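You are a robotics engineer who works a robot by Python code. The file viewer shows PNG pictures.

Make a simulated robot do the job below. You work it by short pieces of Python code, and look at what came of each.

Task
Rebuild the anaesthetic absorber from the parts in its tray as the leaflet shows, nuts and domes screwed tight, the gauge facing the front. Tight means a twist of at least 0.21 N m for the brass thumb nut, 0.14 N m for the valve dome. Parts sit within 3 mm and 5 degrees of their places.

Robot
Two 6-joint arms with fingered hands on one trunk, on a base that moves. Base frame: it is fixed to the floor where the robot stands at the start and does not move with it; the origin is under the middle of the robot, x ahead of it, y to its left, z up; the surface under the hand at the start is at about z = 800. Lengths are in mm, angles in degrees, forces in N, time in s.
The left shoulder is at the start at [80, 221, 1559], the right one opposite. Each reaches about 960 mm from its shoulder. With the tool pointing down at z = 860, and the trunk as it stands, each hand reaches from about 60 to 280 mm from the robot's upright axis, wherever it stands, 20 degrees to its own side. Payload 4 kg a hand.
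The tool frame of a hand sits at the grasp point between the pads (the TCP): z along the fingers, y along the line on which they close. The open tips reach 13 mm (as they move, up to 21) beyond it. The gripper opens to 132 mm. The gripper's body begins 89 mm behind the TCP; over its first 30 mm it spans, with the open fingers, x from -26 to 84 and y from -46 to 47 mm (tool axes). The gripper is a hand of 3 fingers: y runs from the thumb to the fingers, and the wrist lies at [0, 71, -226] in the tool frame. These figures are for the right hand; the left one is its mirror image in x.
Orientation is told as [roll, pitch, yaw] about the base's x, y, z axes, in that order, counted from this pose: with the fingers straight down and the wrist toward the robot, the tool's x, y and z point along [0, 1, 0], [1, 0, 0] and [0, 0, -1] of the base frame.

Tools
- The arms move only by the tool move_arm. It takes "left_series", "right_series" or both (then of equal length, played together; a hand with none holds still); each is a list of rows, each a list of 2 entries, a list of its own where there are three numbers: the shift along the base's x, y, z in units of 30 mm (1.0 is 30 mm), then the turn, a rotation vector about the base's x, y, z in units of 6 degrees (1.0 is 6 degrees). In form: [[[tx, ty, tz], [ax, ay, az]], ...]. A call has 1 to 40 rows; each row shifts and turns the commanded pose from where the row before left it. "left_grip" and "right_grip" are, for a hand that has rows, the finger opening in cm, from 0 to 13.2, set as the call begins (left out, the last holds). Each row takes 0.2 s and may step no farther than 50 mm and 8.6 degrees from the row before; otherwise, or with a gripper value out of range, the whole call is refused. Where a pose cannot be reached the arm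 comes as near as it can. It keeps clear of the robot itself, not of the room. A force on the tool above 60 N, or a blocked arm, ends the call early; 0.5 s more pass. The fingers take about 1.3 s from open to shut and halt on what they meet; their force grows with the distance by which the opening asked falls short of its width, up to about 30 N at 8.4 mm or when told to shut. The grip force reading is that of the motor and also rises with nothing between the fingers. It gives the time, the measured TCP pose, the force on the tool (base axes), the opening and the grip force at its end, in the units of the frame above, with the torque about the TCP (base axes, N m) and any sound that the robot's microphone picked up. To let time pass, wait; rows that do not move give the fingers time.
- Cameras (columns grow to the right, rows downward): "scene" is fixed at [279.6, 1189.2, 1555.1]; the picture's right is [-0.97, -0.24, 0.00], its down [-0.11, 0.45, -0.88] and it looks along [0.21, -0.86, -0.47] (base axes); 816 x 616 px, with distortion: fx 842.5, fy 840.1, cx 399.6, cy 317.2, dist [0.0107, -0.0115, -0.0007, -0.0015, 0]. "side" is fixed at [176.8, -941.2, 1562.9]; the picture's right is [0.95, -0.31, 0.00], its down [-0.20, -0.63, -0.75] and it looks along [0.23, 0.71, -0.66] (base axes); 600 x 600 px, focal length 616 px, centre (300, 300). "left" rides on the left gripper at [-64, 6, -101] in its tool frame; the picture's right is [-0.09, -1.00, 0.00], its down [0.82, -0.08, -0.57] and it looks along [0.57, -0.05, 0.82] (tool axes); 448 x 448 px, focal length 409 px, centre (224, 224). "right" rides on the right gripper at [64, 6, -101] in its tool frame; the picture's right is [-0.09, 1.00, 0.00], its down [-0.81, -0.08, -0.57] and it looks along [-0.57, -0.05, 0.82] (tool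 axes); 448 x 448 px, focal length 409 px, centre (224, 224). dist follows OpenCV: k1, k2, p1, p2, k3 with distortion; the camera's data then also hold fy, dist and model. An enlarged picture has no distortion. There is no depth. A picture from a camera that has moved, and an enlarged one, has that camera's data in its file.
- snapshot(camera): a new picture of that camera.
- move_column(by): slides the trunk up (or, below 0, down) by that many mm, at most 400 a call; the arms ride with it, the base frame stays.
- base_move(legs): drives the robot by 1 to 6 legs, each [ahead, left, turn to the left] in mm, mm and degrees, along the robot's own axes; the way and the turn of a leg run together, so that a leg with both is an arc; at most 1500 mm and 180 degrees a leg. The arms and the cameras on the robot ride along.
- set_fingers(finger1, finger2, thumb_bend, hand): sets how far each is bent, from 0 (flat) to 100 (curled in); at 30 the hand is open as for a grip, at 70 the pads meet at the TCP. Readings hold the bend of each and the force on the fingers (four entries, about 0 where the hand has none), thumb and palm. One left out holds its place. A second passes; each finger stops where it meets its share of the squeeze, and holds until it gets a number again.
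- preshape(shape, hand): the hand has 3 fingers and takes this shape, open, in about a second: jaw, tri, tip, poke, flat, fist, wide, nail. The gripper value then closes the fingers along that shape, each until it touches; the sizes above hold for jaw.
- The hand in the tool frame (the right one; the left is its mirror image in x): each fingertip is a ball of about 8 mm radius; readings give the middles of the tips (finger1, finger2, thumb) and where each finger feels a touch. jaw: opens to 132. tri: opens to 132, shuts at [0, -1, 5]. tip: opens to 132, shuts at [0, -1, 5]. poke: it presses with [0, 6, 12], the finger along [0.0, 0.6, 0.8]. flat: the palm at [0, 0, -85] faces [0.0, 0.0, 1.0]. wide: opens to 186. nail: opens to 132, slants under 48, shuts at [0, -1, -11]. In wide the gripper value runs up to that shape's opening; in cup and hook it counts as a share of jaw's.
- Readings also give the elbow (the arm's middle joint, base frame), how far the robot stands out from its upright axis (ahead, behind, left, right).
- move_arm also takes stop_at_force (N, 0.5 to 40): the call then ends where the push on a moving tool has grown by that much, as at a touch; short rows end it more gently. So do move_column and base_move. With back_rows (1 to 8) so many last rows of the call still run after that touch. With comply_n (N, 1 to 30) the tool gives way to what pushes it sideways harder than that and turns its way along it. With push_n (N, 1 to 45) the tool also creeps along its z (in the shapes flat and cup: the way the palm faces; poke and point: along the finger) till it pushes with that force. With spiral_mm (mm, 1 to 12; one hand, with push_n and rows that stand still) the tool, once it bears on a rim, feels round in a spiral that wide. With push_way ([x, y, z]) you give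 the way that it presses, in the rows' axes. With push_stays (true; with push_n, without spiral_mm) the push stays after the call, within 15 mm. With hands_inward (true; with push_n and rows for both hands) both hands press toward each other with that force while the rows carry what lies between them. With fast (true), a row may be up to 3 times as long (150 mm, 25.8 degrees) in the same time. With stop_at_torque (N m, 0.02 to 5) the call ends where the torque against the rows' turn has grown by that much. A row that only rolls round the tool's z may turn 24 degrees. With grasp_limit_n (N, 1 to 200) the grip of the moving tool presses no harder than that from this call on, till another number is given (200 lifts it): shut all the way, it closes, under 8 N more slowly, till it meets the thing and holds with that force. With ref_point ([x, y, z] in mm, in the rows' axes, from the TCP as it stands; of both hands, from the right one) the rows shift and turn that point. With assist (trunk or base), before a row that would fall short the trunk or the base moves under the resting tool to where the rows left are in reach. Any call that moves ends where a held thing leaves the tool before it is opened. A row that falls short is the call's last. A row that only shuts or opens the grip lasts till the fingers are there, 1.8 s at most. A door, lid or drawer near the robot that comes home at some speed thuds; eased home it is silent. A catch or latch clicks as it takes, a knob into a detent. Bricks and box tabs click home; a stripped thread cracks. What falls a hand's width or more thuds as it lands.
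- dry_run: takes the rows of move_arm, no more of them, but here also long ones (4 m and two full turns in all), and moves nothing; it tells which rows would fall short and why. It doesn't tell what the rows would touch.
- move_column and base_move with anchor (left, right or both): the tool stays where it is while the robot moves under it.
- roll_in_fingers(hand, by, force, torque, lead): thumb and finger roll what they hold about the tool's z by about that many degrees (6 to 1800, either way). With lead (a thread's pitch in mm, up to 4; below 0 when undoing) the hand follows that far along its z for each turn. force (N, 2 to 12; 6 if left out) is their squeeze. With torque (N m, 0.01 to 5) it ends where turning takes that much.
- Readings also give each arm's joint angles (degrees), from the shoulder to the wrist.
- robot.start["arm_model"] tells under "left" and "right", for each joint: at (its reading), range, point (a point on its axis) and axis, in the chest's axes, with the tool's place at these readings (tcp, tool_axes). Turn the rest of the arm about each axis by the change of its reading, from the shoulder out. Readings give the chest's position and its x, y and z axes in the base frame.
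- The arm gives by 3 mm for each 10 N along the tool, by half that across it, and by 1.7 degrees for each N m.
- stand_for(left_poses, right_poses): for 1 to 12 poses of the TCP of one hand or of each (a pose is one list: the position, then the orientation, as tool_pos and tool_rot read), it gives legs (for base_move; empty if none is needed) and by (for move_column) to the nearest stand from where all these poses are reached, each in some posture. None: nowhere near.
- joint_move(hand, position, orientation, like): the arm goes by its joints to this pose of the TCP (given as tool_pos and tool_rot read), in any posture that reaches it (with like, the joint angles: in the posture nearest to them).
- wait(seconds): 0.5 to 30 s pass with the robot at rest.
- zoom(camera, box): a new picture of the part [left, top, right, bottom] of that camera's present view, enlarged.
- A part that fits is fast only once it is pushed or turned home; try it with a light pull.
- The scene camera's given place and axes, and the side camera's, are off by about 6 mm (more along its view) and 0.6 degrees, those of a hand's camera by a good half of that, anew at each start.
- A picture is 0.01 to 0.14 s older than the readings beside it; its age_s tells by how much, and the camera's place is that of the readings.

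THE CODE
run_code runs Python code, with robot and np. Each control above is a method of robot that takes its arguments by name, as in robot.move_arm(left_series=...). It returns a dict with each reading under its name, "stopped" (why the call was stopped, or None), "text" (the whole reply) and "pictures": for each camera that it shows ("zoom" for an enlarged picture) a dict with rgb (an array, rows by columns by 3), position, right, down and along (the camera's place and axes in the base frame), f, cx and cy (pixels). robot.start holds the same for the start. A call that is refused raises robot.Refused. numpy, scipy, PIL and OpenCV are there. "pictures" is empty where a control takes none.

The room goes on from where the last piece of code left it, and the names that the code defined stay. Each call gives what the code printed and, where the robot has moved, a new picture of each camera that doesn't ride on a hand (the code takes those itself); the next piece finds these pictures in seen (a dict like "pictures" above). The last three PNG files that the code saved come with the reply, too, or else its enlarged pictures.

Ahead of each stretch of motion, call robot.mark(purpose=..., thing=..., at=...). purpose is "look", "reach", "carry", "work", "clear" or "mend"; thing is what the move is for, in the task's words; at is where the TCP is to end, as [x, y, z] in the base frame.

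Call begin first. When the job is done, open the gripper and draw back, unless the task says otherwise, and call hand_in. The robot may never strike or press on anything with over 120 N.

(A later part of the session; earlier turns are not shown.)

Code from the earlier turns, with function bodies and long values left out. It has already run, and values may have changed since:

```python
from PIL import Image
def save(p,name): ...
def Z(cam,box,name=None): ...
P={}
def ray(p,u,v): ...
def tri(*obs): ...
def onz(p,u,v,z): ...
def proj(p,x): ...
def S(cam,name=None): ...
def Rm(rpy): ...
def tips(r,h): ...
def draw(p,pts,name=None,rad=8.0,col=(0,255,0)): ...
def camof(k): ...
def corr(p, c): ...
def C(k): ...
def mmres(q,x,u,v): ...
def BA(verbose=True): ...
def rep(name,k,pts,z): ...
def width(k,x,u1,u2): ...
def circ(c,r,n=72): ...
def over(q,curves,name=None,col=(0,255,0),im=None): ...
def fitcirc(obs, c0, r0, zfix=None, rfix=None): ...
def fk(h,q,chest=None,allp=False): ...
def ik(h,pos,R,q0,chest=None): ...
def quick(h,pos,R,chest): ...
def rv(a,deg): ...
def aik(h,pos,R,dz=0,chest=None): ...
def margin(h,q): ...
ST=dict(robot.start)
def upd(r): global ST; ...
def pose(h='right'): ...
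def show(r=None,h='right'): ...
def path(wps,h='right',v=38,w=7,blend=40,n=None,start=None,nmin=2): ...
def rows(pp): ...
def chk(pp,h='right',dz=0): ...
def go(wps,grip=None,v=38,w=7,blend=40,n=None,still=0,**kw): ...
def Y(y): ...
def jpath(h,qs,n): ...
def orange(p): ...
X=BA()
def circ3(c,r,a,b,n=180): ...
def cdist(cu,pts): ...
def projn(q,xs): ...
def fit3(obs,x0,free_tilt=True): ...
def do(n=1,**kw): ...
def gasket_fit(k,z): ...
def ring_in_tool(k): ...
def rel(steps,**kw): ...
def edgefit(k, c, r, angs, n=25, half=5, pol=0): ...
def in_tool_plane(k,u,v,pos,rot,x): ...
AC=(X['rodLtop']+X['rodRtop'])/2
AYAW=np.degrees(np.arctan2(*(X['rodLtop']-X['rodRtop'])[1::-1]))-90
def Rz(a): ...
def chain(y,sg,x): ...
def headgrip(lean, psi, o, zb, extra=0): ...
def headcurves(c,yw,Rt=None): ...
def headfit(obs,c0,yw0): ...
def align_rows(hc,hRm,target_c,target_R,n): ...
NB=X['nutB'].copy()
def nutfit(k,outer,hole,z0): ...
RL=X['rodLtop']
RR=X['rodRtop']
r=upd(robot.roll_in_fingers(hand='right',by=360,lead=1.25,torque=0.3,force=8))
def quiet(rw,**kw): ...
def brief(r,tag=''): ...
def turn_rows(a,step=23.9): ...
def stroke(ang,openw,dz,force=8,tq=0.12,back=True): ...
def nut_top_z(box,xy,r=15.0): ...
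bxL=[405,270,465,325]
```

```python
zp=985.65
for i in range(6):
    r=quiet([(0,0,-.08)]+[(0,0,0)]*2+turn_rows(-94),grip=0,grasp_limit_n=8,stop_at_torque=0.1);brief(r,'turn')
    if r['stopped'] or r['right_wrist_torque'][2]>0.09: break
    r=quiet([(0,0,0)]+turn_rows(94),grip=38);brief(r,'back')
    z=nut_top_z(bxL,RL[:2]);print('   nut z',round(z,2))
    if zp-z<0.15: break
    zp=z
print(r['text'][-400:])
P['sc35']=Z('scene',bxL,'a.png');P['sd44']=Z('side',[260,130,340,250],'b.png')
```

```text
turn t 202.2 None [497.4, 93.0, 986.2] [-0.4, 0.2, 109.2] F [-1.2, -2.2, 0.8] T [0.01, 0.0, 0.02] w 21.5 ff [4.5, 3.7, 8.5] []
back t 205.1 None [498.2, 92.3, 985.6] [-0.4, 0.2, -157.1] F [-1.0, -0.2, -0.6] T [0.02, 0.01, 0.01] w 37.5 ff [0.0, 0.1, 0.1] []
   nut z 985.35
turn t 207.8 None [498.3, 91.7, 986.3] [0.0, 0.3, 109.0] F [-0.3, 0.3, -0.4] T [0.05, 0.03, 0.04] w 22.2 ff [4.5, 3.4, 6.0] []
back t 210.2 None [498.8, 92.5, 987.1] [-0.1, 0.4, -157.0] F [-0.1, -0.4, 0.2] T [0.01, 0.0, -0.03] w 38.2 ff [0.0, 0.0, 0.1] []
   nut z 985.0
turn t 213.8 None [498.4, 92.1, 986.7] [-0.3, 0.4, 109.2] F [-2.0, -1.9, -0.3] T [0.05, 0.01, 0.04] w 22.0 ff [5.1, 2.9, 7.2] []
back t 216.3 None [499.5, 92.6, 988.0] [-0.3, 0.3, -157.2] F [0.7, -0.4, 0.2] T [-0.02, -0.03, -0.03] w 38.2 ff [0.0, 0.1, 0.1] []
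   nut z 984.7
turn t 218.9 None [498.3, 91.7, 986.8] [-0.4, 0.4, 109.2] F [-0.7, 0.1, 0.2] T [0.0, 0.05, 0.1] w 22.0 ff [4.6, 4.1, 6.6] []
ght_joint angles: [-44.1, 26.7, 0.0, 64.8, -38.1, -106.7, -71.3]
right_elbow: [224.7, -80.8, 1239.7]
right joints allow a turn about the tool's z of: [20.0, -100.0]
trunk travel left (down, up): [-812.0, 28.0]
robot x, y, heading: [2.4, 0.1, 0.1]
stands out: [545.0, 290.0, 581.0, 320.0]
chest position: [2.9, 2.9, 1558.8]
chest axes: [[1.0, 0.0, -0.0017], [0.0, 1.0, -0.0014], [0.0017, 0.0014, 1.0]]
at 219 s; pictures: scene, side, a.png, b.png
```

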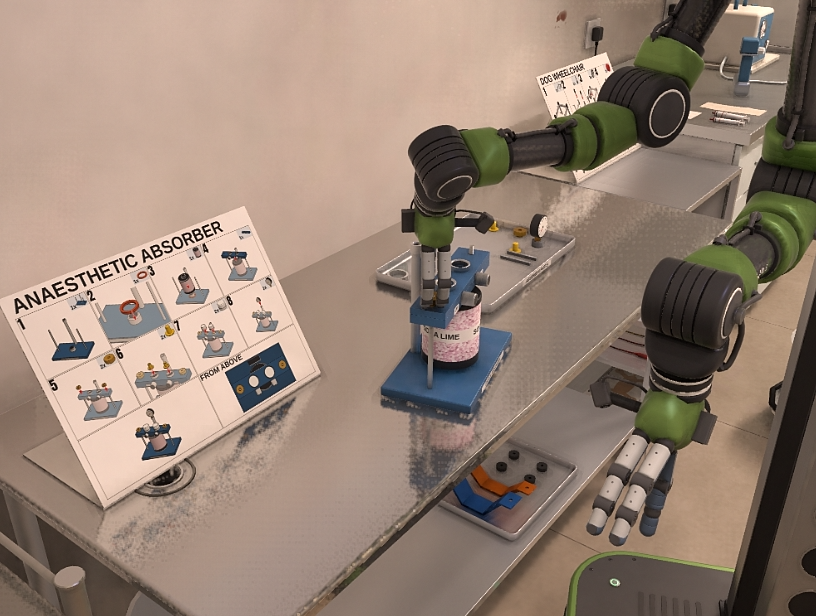

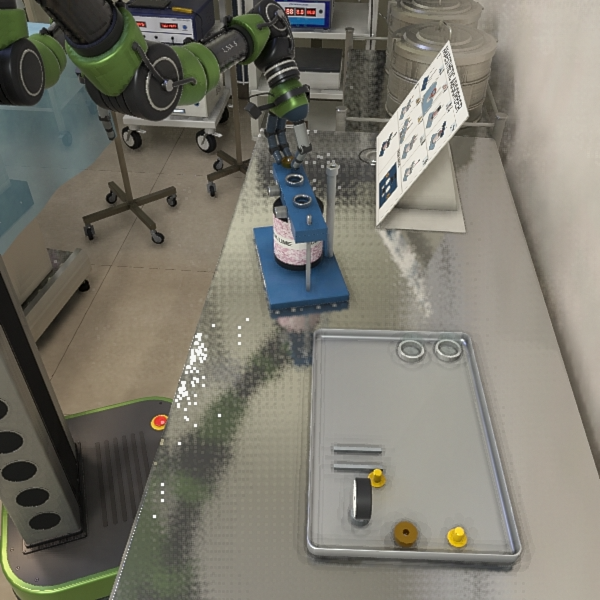

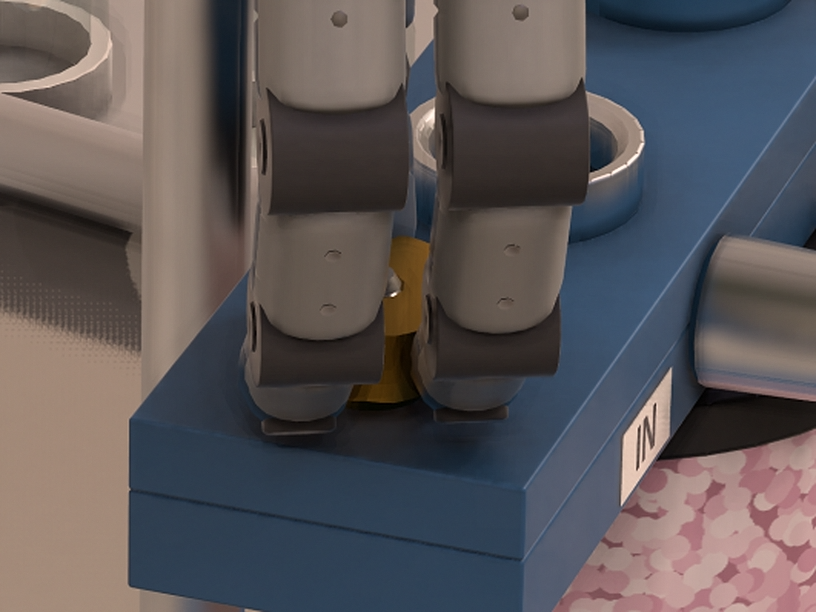

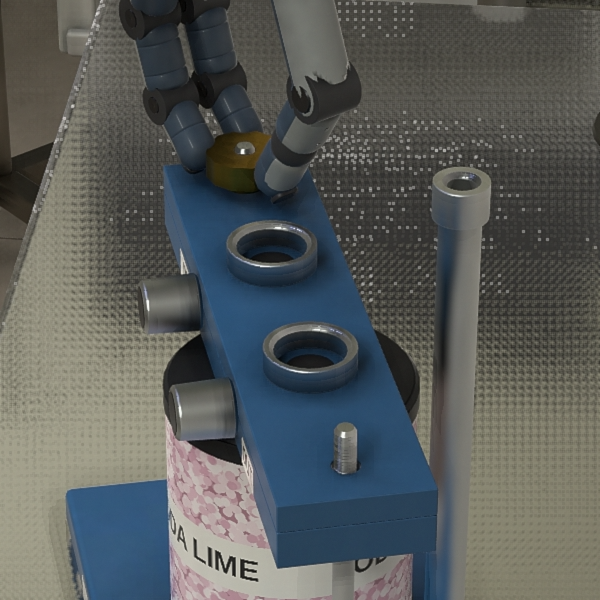

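```python
P['sc36']=Z('scene',[395,245,515,335],'a.png');P['sd45']=Z('side',[260,155,360,255],'b.png')
```

```text
at 219 s; pictures: a.png, b.png
```

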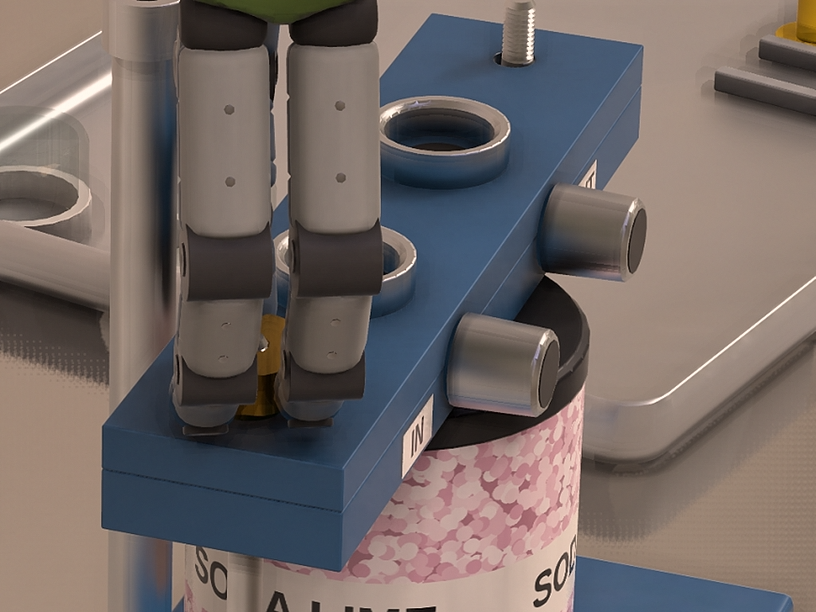

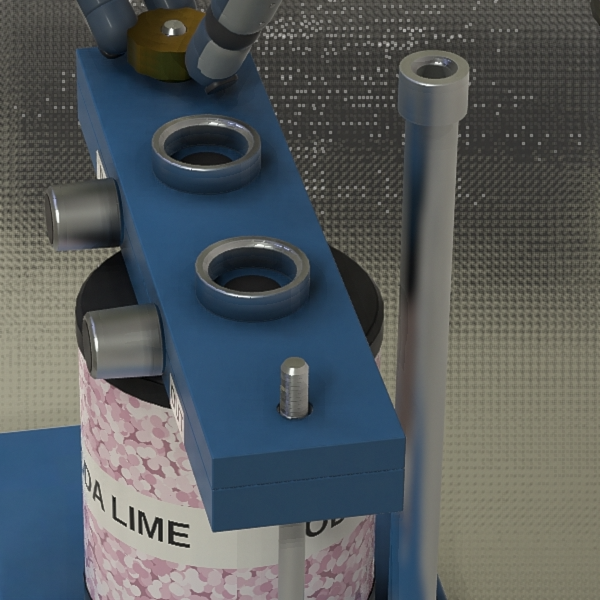

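```python
hc,hRm=headfit([('sc36','tBL',103,426),('sc36','tFL',344,468),('sc36','bFL',341,571),('sc36','bBL',102,528),('sc36','sR',440,125),('sc36','tBR',431,14),('sc36','tFR',642,45),
('sd45','tFR',212,460),('sd45','tBR',405,439),('sd45','bFR',212,532),('sd45','bBR',403,511),('sd45','sR',252,266),('sd45','sL',206,140),('sd45','tFL',76,49)],AC-[0,0,15],AYAW)
for s,nm in ((1,'rodLtop'),(-1,'rodRtop')): print(nm,hc+hRm@np.array([0,100*s,0])-X[nm])
```

```text
head [485.13  -4.94 969.77  -0.05   0.01  -7.11] res [0.23 0.2  0.34 0.26 0.1  0.31 0.08 0.43 0.5  0.59 0.46 0.15 0.32 0.46]
rodLtop [ -1.18   1.15 -16.45]
rodRtop [  0.67   0.74 -16.18]
at 219 s; pictures: none, as the robot has not moved
```

```python
r=quiet([(0,0,0)]+turn_rows(85),grip=38);brief(r,'back')
print('nut z',nut_top_z(bxL,RL[:2]))
r=quiet([(0,0,-.6)]+[(0,0,0)]*4+[(0,0,0,0,0,-3)]*6+[(0,0,0)]*2,grip=0,grasp_limit_n=22,stop_at_torque=0.27);brief(r,'tighten');print([l for l in r['text'].split('\n') if 'mean' in l])
```

```text
back t 222.0 None [498.4, 91.9, 986.8] [-0.3, 0.5, -166.2] F [-0.7, 0.9, 0.1] T [0.0, -0.03, 0.0] w 37.8 ff [0.0, 0.0, 0.0] []
nut z 984.399999999996
tighten t 225.8 None [499.6, 91.5, 985.2] [-0.2, 0.0, 176.0] F [0.0, -2.5, -0.3] T [0.0, 0.03, 0.05] w 22.0 ff [9.2, 8.3, 16.0] []
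['left_mean force: [-0.13, 0.02, -0.22]', 'right_mean force: [0.2, -2.28, 0.04]']
at 226 s; pictures: scene, side, 269_zoom.png
```

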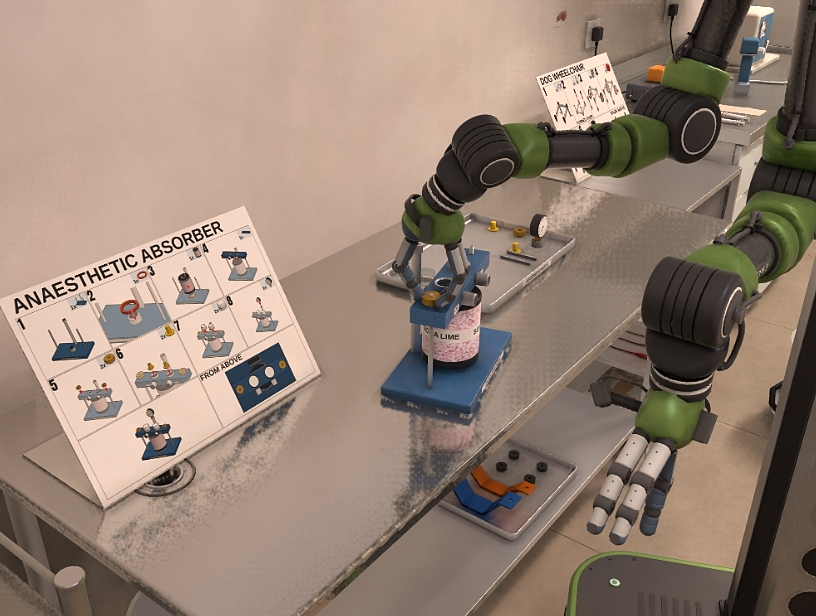

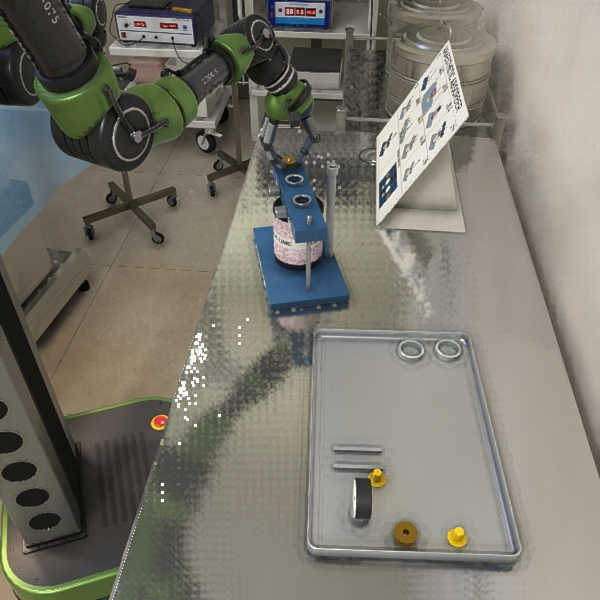

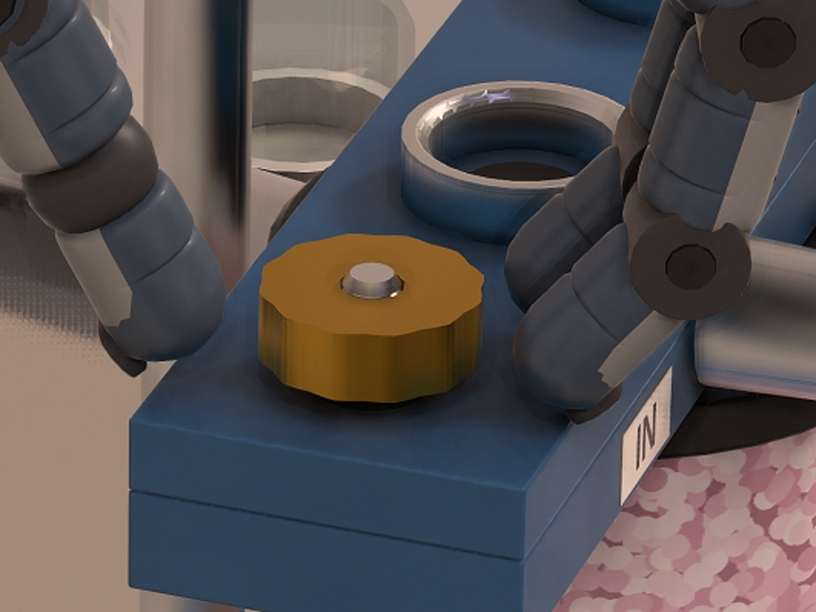

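```python
r=quiet([(0,0,0,0,0,-5)]*13,stop_at_torque=0.23);brief(r,'tighten')
P['R27']=Z('right',[130,70,330,270],'a.png')
```

```text
tighten t 228.9 None [498.4, 92.4, 985.0] [0.0, 0.2, 111.0] F [-1.2, -1.9, -1.1] T [0.05, 0.02, 0.04] w 22.5 ff [11.7, 10.9, 21.1] []
at 229 s; pictures: scene, side, a.png
```

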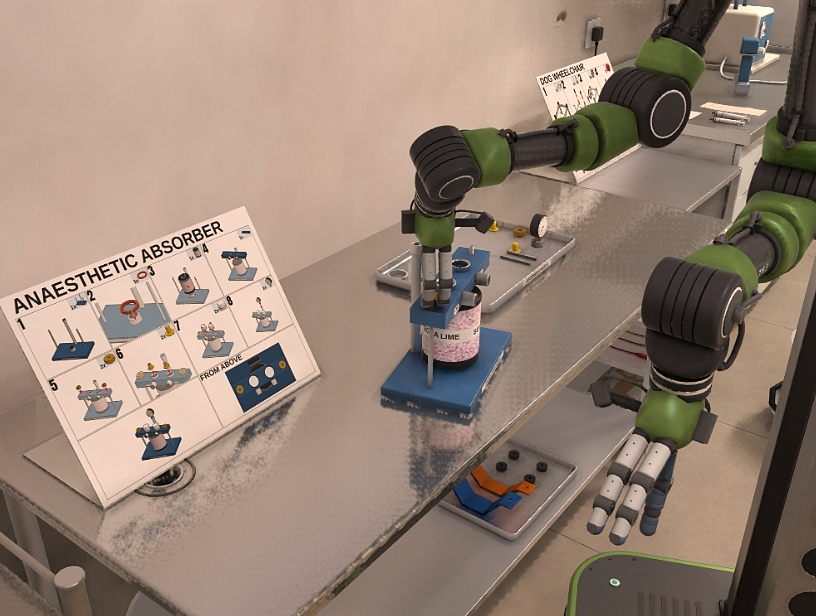

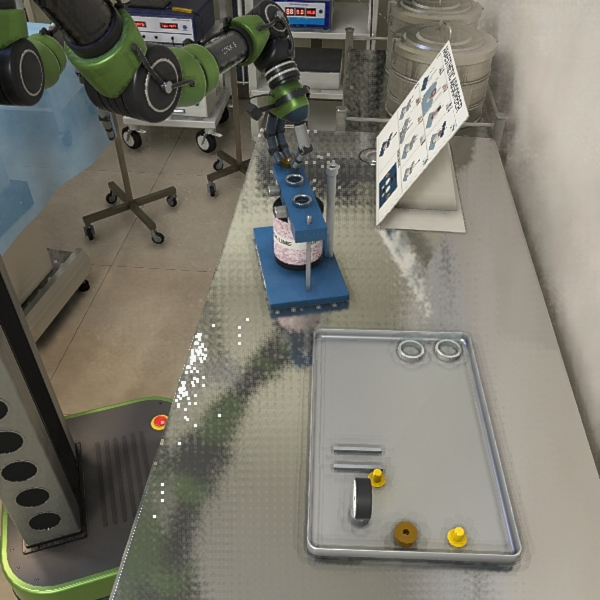

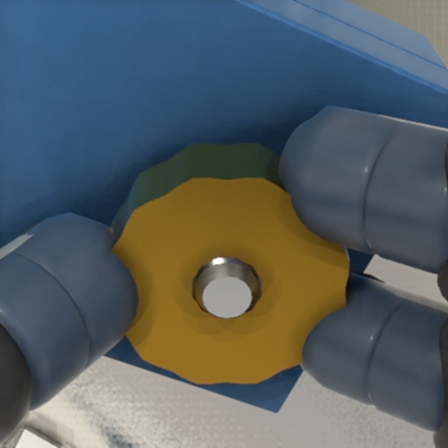

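```python
for i in range(3):
    r=quiet([(0,0,0.4 if i==0 else 0)]+turn_rows(92),grip=38);brief(r,'back')
    print('nut z',nut_top_z(bxL,RL[:2]))
    r=quiet([(0,0,0)]*4+[(0,0,0,0,0,-92/12)]*12,grip=0,grasp_limit_n=20,stop_at_torque=0.2);brief(r,'tighten')
    if r['stopped'] or r['right_wrist_torque'][2]>0.1: break
print(r['stopped']);P['sc37']=Z('scene',[395,245,515,335],'a.png')
```

```text
back t 231.3 None [499.5, 93.0, 987.2] [-0.1, 0.2, -156.9] F [0.2, -0.2, 0.7] T [-0.03, -0.02, -0.03] w 38.6 ff [0.1, 0.0, 0.0] []
nut z 984.0999999999963
tighten t 235.6 None [498.6, 90.1, 986.2] [-0.2, 0.2, 111.3] F [0.6, -4.6, 1.5] T [0.05, 0.03, 0.06] w 20.1 ff [10.5, 9.5, 20.6] []
back t 238.2 None [500.3, 91.4, 986.1] [-0.1, 0.3, -157.0] F [-0.7, -0.2, 0.2] T [-0.02, 0.0, -0.04] w 38.8 ff [0.1, 0.1, 0.0] []
nut z 983.7999999999965
tighten t 242.5 None [498.6, 90.6, 985.2] [-0.2, 0.2, 111.1] F [-0.1, -2.1, 0.0] T [0.07, 0.04, 0.04] w 21.7 ff [10.5, 9.4, 18.4] []
back t 245.0 None [497.5, 93.0, 985.3] [-0.3, 0.3, -157.0] F [0.2, 0.3, 0.1] T [-0.05, -0.02, -0.01] w 38.2 ff [0.0, 0.0, 0.0] []
nut z 983.4499999999969
tighten t 249.3 None [498.6, 91.4, 985.6] [-0.2, 0.1, 110.8] F [-1.6, -3.3, 0.5] T [0.03, 0.01, 0.08] w 22.2 ff [11.1, 9.5, 19.2] []
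None
at 249 s; pictures: scene, side, a.png
```

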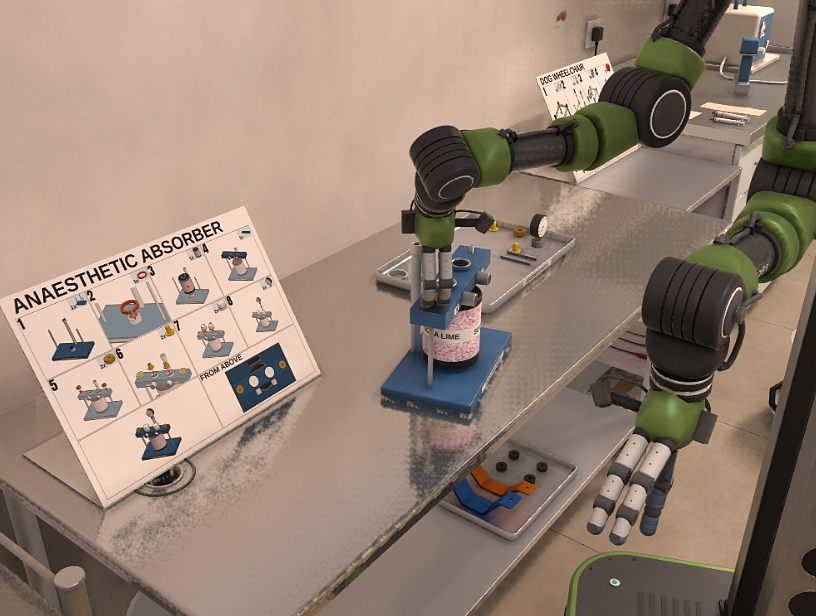

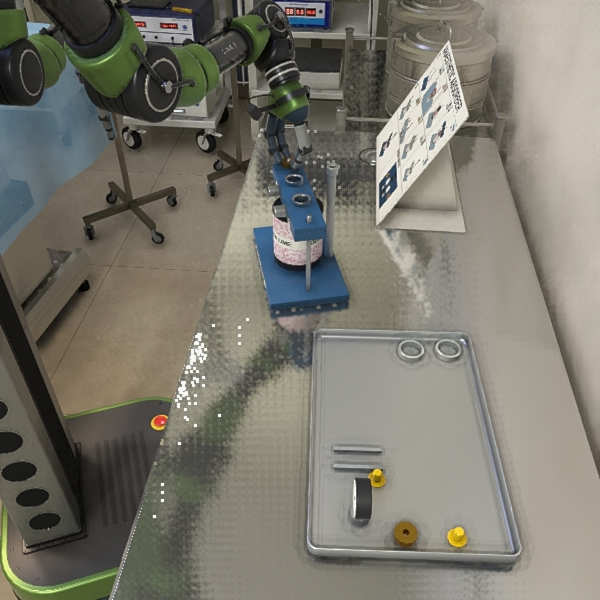

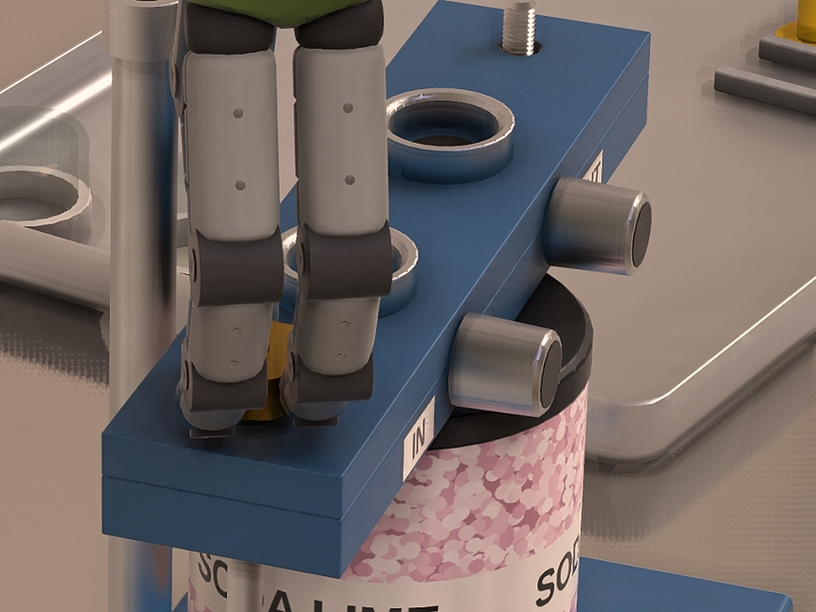

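```python
robot.mark(purpose='mend',thing='brass thumb nut',at=[498.6,92,986.5])
for i in range(4):
    r=quiet(([(0,0,0)]*3 if i else [])+turn_rows(92)+[(0,0,.25)],grip=0,grasp_limit_n=14);brief(r,'undo')
    if i<3:
        r=quiet([(0,0,0)]+turn_rows(-92),grip=38);brief(r,'back')
P['sc38']=Z('scene',[395,245,515,335],'a.png');P['sd46']=Z('side',[260,155,360,255],'b.png')
print(nut_top_z(bxL,RL[:2]))
```

```text
undo t 250.9 None [501.1, 91.7, 985.6] [-0.2, 0.0, -157.2] F [1.7, -0.3, -0.2] T [0.0, 0.0, -0.02] w 21.2 ff [7.6, 8.8, 13.8] []
back t 253.4 None [498.7, 92.0, 986.2] [-0.2, 0.4, 111.0] F [0.3, 1.0, 0.4] T [0.0, -0.01, 0.01] w 37.9 ff [0.0, 0.0, 0.0] []
undo t 256.2 None [499.6, 93.7, 986.5] [0.1, 0.1, -157.1] F [2.8, 0.2, -0.3] T [-0.02, 0.0, -0.07] w 19.7 ff [6.7, 6.9, 14.0] []
back t 258.6 None [498.2, 92.3, 985.7] [-0.2, 0.3, 111.0] F [0.9, -0.2, -0.4] T [0.03, 0.0, 0.0] w 37.4 ff [0.1, 0.0, 0.1] []
undo t 261.5 None [499.1, 93.4, 984.9] [-0.2, 0.3, -157.2] F [1.7, 1.5, -0.5] T [0.01, 0.01, 0.02] w 20.3 ff [6.1, 6.9, 13.6] []
back t 263.9 None [499.0, 92.9, 985.8] [-0.2, 0.2, 110.8] F [-0.6, -0.1, 0.3] T [0.0, -0.02, 0.01] w 37.7 ff [0.1, 0.0, 0.0] []
undo t 266.5 None [498.3, 93.9, 986.4] [-0.5, 0.3, -157.1] F [2.1, 1.2, 0.2] T [-0.02, 0.0, -0.02] w 20.5 ff [6.8, 7.1, 14.3] []
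984.399999999996
at 267 s; pictures: scene, side, a.png, b.png
```

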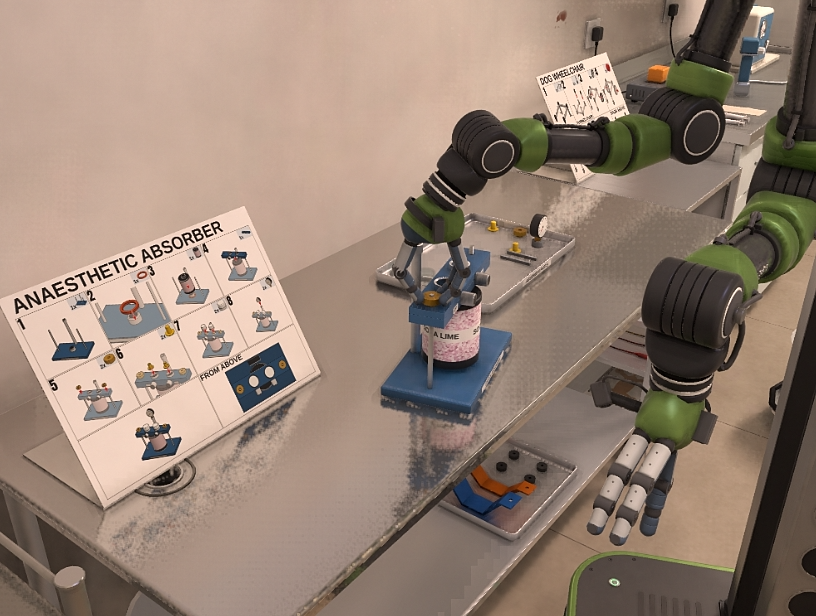

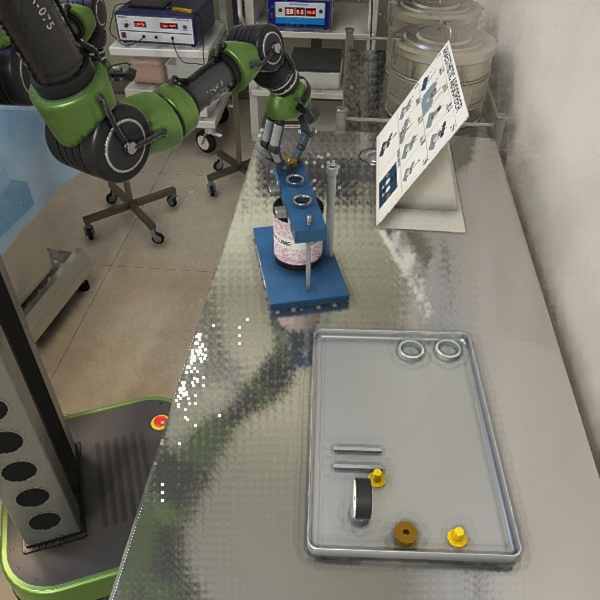

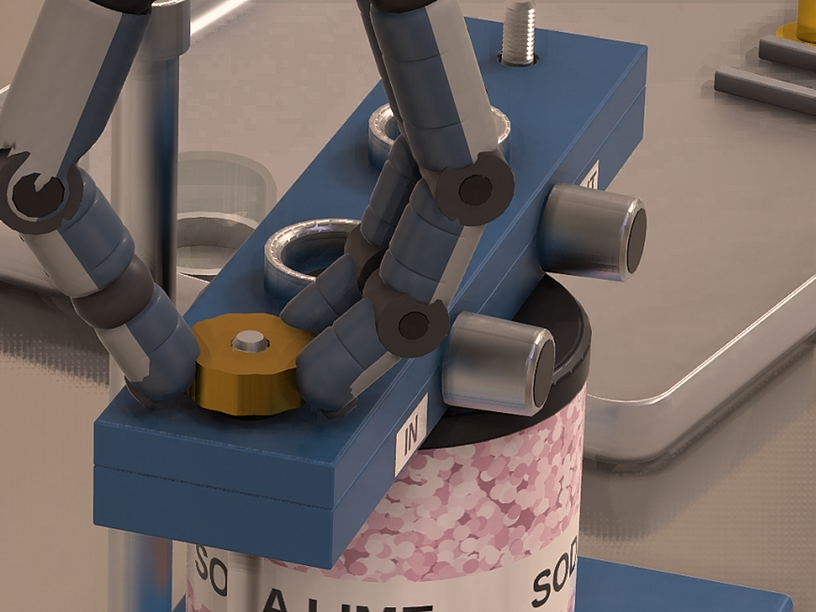

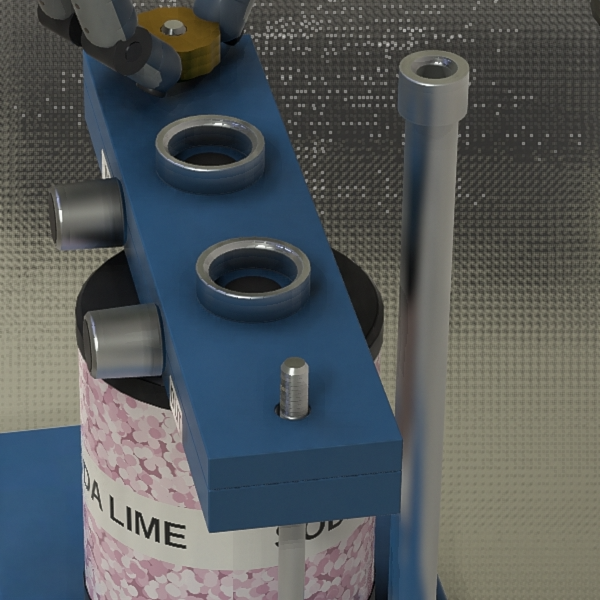

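```python
P['sd47']=Z('side',[340,470,480,575]);
w1=onz(C('sd7'),150,556,822);w2=onz(C('sd7'),450,568,822);print('wall top',w1,w2)
nrm=np.r_[-(w2-w1)[1],(w2-w1)[0]];nrm/=np.linalg.norm(nrm);print('nutB',(NB-w1)[:2]@nrm,'discB',(X['discB']-w1)[:2]@nrm)
for dz in (-70,-80,-90,-100):
    q=aik('right',[*NB[:2],821],Y(-2),dz,ST['chest position']);print(dz,q)
pp=[([497,88,1045],Y(192)),([450,-180,1035],Y(120)),([430,-500,945],Y(55)),([*NB[:2],916],Y(22)),([*NB[:2],914],Y(-2))]
chk(path(pp,v=44,w=7.8,blend=45))
over(C('sd47'),[circ(NB,15.3),circ(X['discB'],6),np.linspace(w1,w2,5)],'a.png');
```

```text
wall top [ 352.22 -595.99  822.  ] [ 517.76 -658.08  822.  ]
nutB 27.26397200029338 discB 28.846418286358308
-70 None
-80 [ 41.81  46.47   0.    13.39 -24.37 -92.56 -33.69]
-90 [ 41.81  40.64   0.    26.94 -24.71 -99.59 -36.91]
-100 [  41.81   38.41    0.     32.98  -25.03 -103.05  -38.55]
n 29 margins [10, 12, 17, 22, 28, 33, 33, 30, 28, 25, 23, 20, 19, 18, 19, 19, 19, 19, 20, 20, 19, 19, 18, 17, 17, 16, 16, 14, 14, 14] max joint step 8.1 end q [  41.81   39.86    0.     28.99  -24.81 -100.74  -37.45]
at 267 s; pictures: a.png
```

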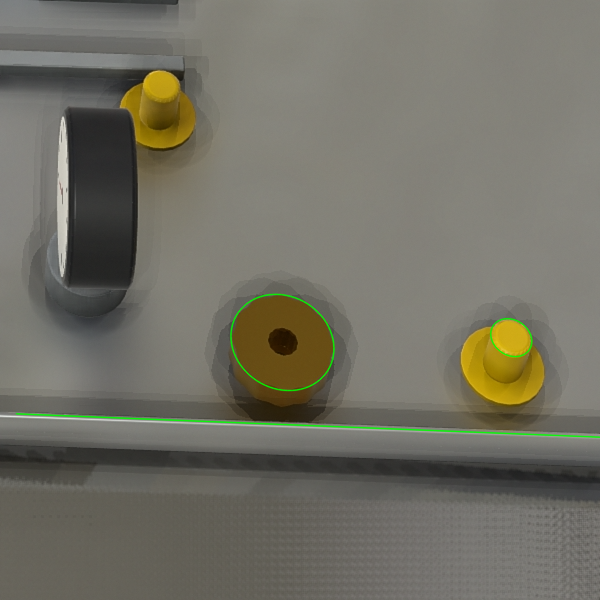

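```python
GD=tri((C('sc1'),469,165),(C('sd1'),247,290))[0];print(GD)
ga=onz(C('sd1'),258,189,GD[2]+18);print([onz(C('sd1'),u,v,GD[2]+25) for u,v in [(262,240),(328,240),(262,330),(330,330)]])
GY=-19.;GC=GD+Rz(GY)@np.array([10.5,0,0])
def gauge_clear(pts,rad):
    l=(pts-GC)@Rz(GY);return (np.hypot(np.maximum(0,np.abs(l[:,0])-10.5),np.maximum(0,np.hypot(l[:,1],l[:,2])-25.5))-rad).min()
def wall_clear(pts,rad):
    return (np.hypot(np.maximum(0,(pts[:,:2]-w1[:2])@nrm-1),np.maximum(0,pts[:,2]-822))-rad).min()
def chain2(y,sg,x):
    k2=np.interp(y,[8,20,28,34,43,51,75],[22,31,37,42,50,58,72]);k1=np.interp(y,[8,20,28,34,43,51,75],[46,51,53.5,55.5,58.5,61,68])
    pts=np.array([[x,sg*y,4.6],[x,sg*k2,-12],[x,sg*k1,-46],[x,sg*35,-88]]);out=[];rad=[]
    for a,b,ra,rb in zip(pts[:-1],pts[1:],[9,9.5,11],[9.5,11,10]):
        for t in np.linspace(0,1,8): out.append(a+(b-a)*t);rad.append(ra+(rb-ra)*t)
    return np.array(out),np.array(rad)
def handpts(p,R,w):
    cs=[chain2(w/2+8,-1,0),chain2(w/2+8,1,12),chain2(w/2+8,1,-12)]
    return np.vstack([c[0] for c in cs])@R.T+p,np.concatenate([c[1] for c in cs])
for yw in (-8,-4,0,4,8):
    hp,hr=handpts(np.r_[NB[:2],821],Y(yw),40);print(yw,round(gauge_clear(hp,hr),1),round(wall_clear(hp,hr),1))
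robot.mark(purpose='clear',thing='brass thumb nut',at=[497,88,1030])
r=quiet([(0,0,0),(0,0,0)],grip=40);brief(r)
pp=[([497,88,1045],Y(192)),([450,-180,1035],Y(120)),([430,-500,945],Y(55)),([*NB[:2],916],Y(22)),([*NB[:2],914],Y(0))]
robot.mark(purpose='reach',thing='brass thumb nut',at=[*NB[:2],914])
go(pp,v=44,w=7.8,blend=45)
P['R28']=Z('right',[0,0,448,448]);Image.fromarray(over(C('R28'),[circ(NB,15.3),circ(X['discB'],6)])).resize((896,896),Image.LANCZOS).save('a.png')
```

```text
[ 383.09 -550.16  851.54]
[array([ 384.97, -551.9 ,  876.54]), array([ 400.73, -557.07,  876.54]), array([ 375.53, -574.99,  876.54]), array([ 391.37, -580.19,  876.54])]
-8 1.3 10.2
-4 4.5 8.0
0 7.6 5.8
4 10.7 3.8
8 13.7 1.8
 t 267.9 None [499.4, 92.2, 987.1] [-0.6, 0.3, -157.1] F [0.3, -0.8, -0.9] T [-0.02, -0.01, 0.01] w 40.5 ff [0.1, 0.0, 0.0] []
t 275.0 stop: None | pos [437.2, -598.4, 912.3] rot [0.6, -0.1, -0.1] F [-0.9, 0.2, 0.8] T [0.0, -0.02, -0.02] w 40.4 gf 0.1 ff [0.0, 0.0, 0.1, 0.0, 0.0, 0.1] tips [[11.4, 27.3, 4.9], [-12.0, 27.9, 4.5], [-0.8, -29.0, 4.4]] q [41.6, 37.0, 0.0, 35.0, -25.6, -102.9, -40.5] chest [2.8, -1.7, 1559.1]
    ["right joints allow a turn about the tool's z of: [40.0, -120.0]"]
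at 275 s; pictures: scene, side, a.png
```

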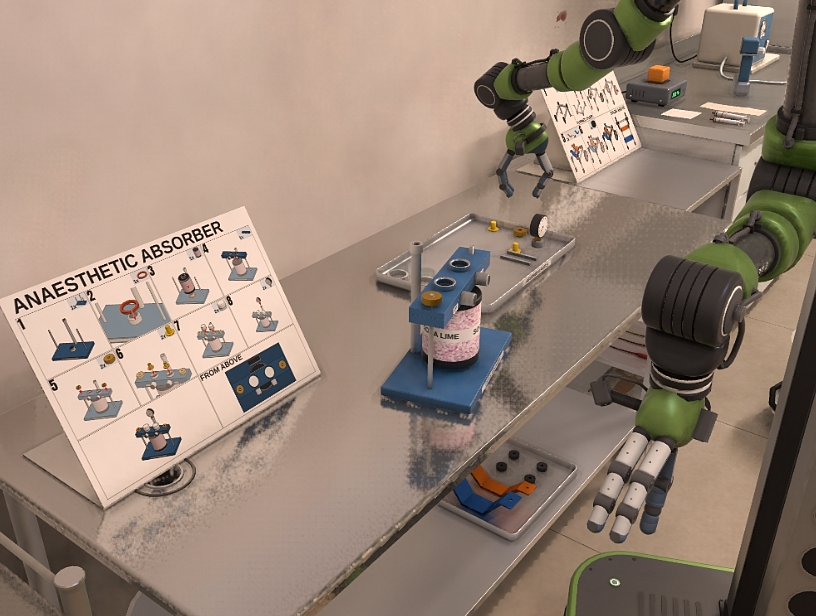

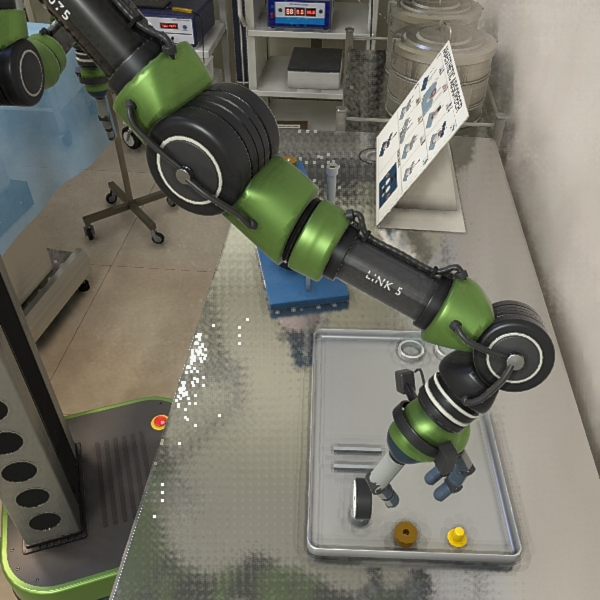

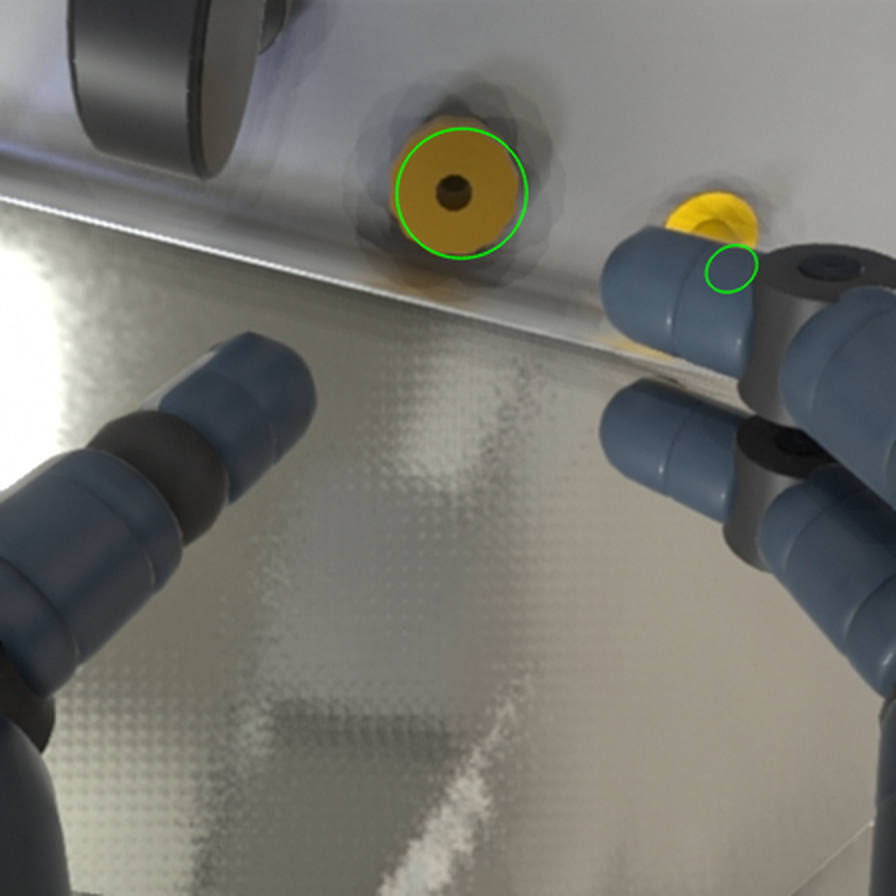

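```python
robot.mark(purpose='reach',thing='brass thumb nut',at=[*NB[:2],821.5])
r=upd(robot.move_column(by=-80));show(r)
P['R29']=Z('right',[60,20,400,360]);Image.fromarray(over(C('R29'),[circ(NB,15.3)])).resize((896,896),Image.LANCZOS).save('a.png')
P['sd48']=Z('side',[340,470,480,575]);draw(C('sd48'),tips(ST,'right'),'b.png');
```

```text
t 276.6 stop: None | pos [436.6, -597.2, 834.4] rot [0.6, -0.1, -0.1] F [-0.1, -0.7, 0.5] T [0.01, 0.04, 0.0] w 40.4 gf 0.1 ff [0.1, 0.0, 0.1, 0.0, 0.0, 0.0] tips [[11.4, 27.3, 4.9], [-12.0, 27.9, 4.5], [-0.8, -29.0, 4.4]] q [41.6, 36.9, 0.0, 35.3, -25.6, -103.1, -40.6] chest [1.7, -1.7, 1479.6]
at 277 s; pictures: scene, side, a.png, b.png
```

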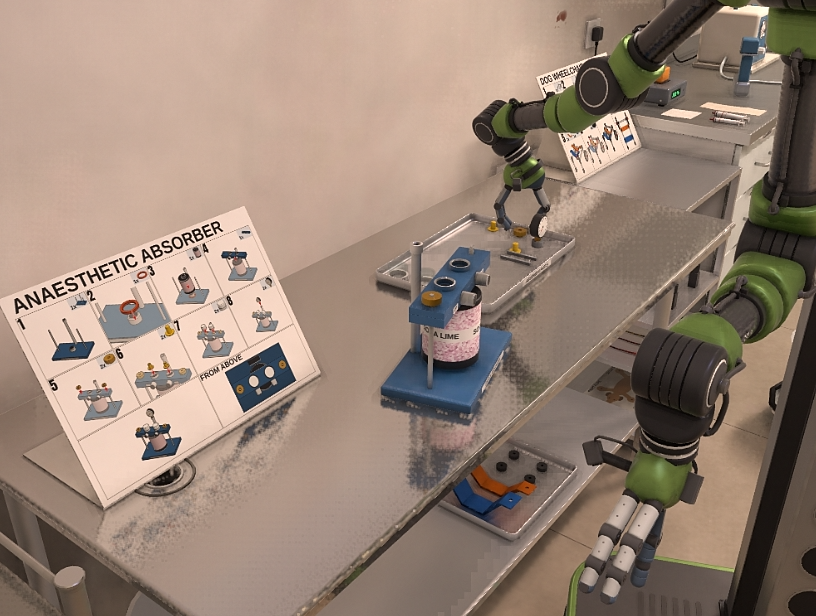

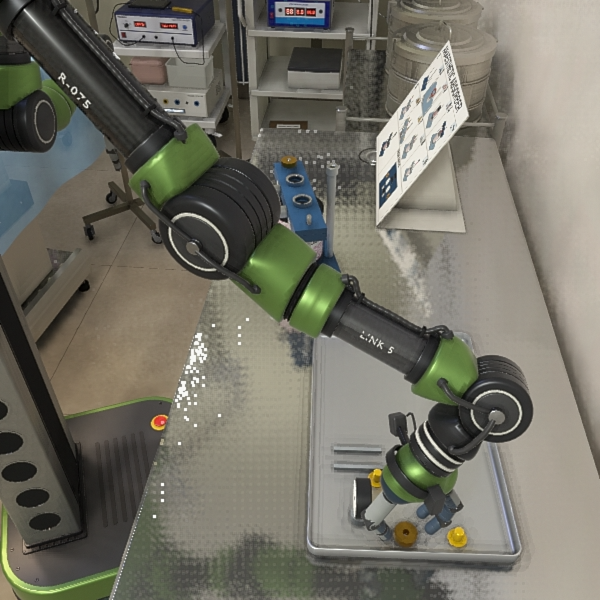

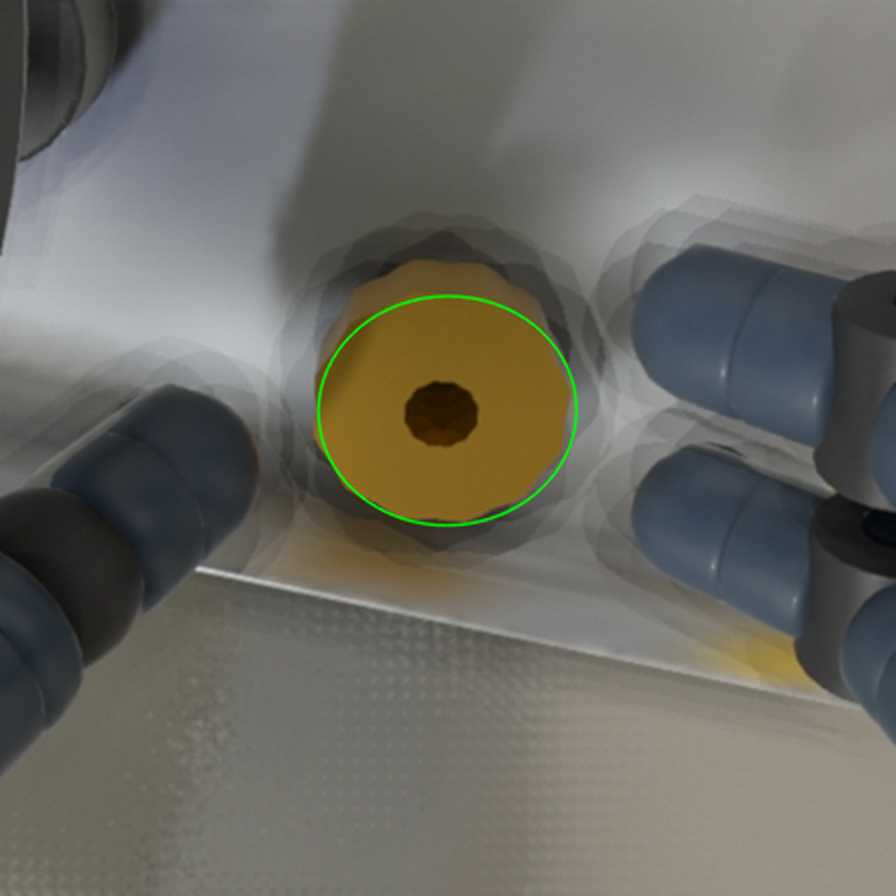

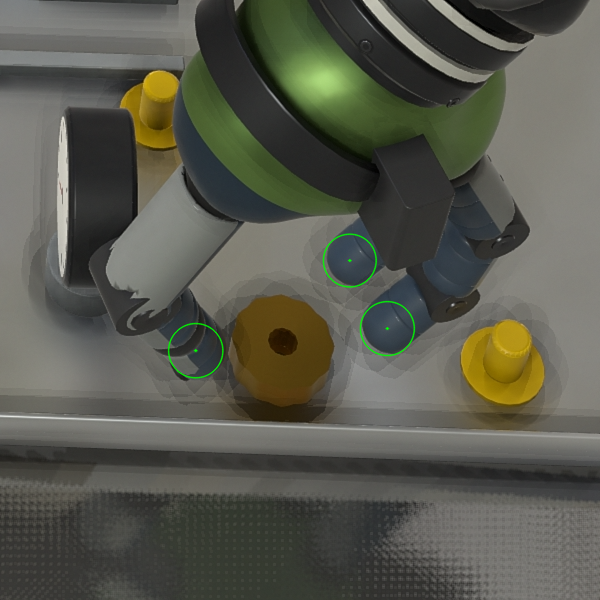

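```python
stp=[(-.6,-.7,-3,-.3,0,0),(-.6,-.6,-5,-.3,0,0),(0,0,-3.2),(0,0,-1.5)]
print(robot.dry_run(right_series=[[[a/30 for a in s[:3]],[0,0,0]] for s in stp])['text'][:200])
r=rel(stp,stop_at_force=4)
P['R30']=Z('right',[60,20,400,360],'a.png')
u=onz(C('R30'),224,235,819.1)
```

```text
every row is in reach
right fingertips at the last pose, as now bent (base frame): [[464.0, -587.0, 817.0], [464.0, -611.0, 816.0], [407.0, -599.0, 817.0]]
t 277.8 stop: None | pos [435.0, -598.6, 821.6] rot [-0.1, -0.1, 0.0] F [-0.1, 0.0, 0.5] T [-0.01, -0.03, 0.01] w 40.4 gf 0.0 ff [0.0, 0.0, 0.1, 0.0, 0.1, 0.1] tips [[11.4, 27.3, 4.9], [-12.0, 27.9, 4.5], [-0.8, -29.0, 4.4]] q [41.6, 38.1, 0.0, 30.8, -25.7, -99.6, -38.8] chest [1.8, -1.8, 1479.6]
    ["right joints allow a turn about the tool's z of: [10.0, -120.0]"]
at 278 s; pictures: scene, side, a.png
```

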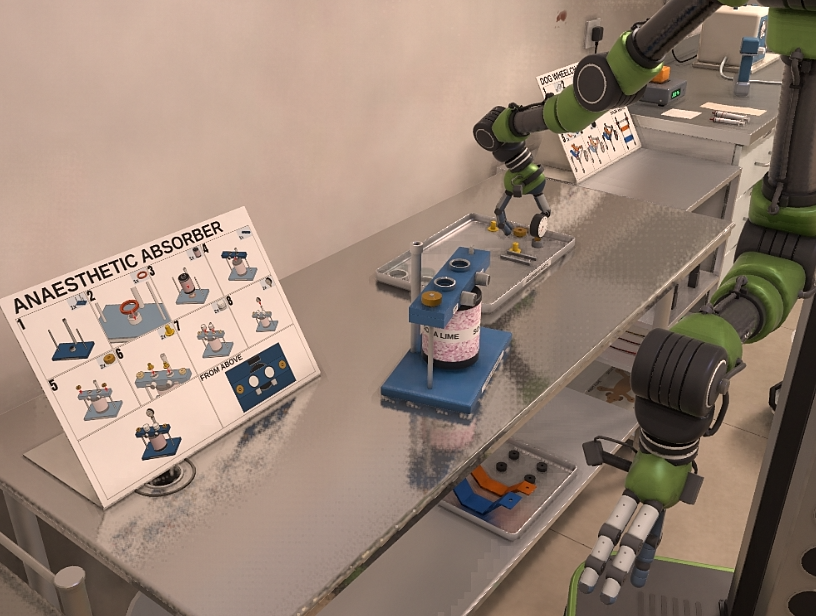

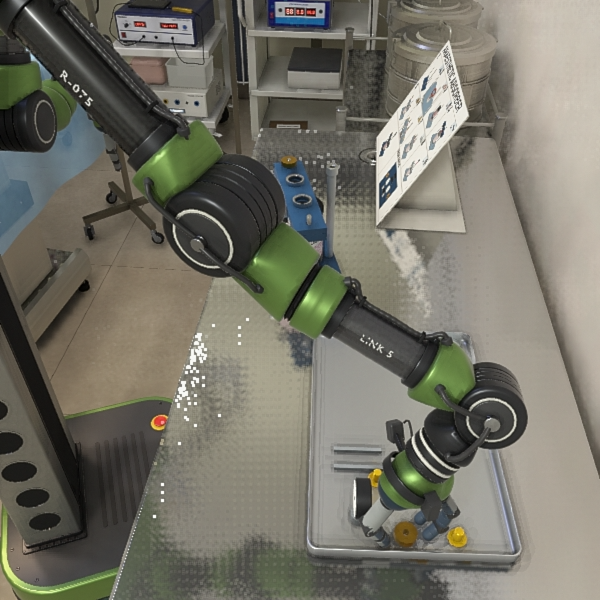

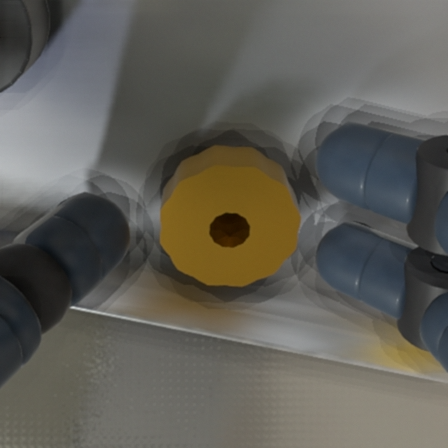

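```python
do(6,grip=0,grasp_limit_n=12)
robot.mark(purpose='carry',thing='brass thumb nut',at=[*RR[:2],1005])
r=upd(robot.move_column(by=100));show(r)
P['R31']=Z('right',[130,70,330,270],'a.png')
```

```text
t 279.7 stop: None | pos [435.7, -598.3, 820.6] rot [-0.1, -0.1, 0.0] F [0.2, 0.7, 0.8] T [-0.01, 0.02, -0.01] w 22.9 gf 8.6 ff [4.1, 3.9, 0.0, 0.1, 7.6, 0.1] tips [[12.0, 19.6, 6.0], [-11.7, 18.8, 4.6], [0.2, -19.4, 3.0]] q [41.6, 38.4, 0.0, 30.1, -25.6, -99.3, -38.6] chest [1.8, -1.9, 1479.6]
    ["right joints allow a turn about the tool's z of: [10.0, -120.0]"]
t 281.5 stop: None | pos [435.8, -598.4, 919.4] rot [-0.1, -0.1, 0.0] F [0.7, 0.0, -1.3] T [-0.01, 0.0, -0.01] w 22.9 gf 8.3 ff [4.1, 3.9, 0.0, 0.0, 7.6, 0.1] tips [[12.0, 19.6, 6.0], [-11.7, 18.8, 4.6], [0.2, -19.4, 3.0]] q [41.6, 38.5, 0.0, 29.8, -25.7, -99.1, -38.5] chest [4.6, -1.9, 1578.2]
at 282 s; pictures: scene, side, a.png
```

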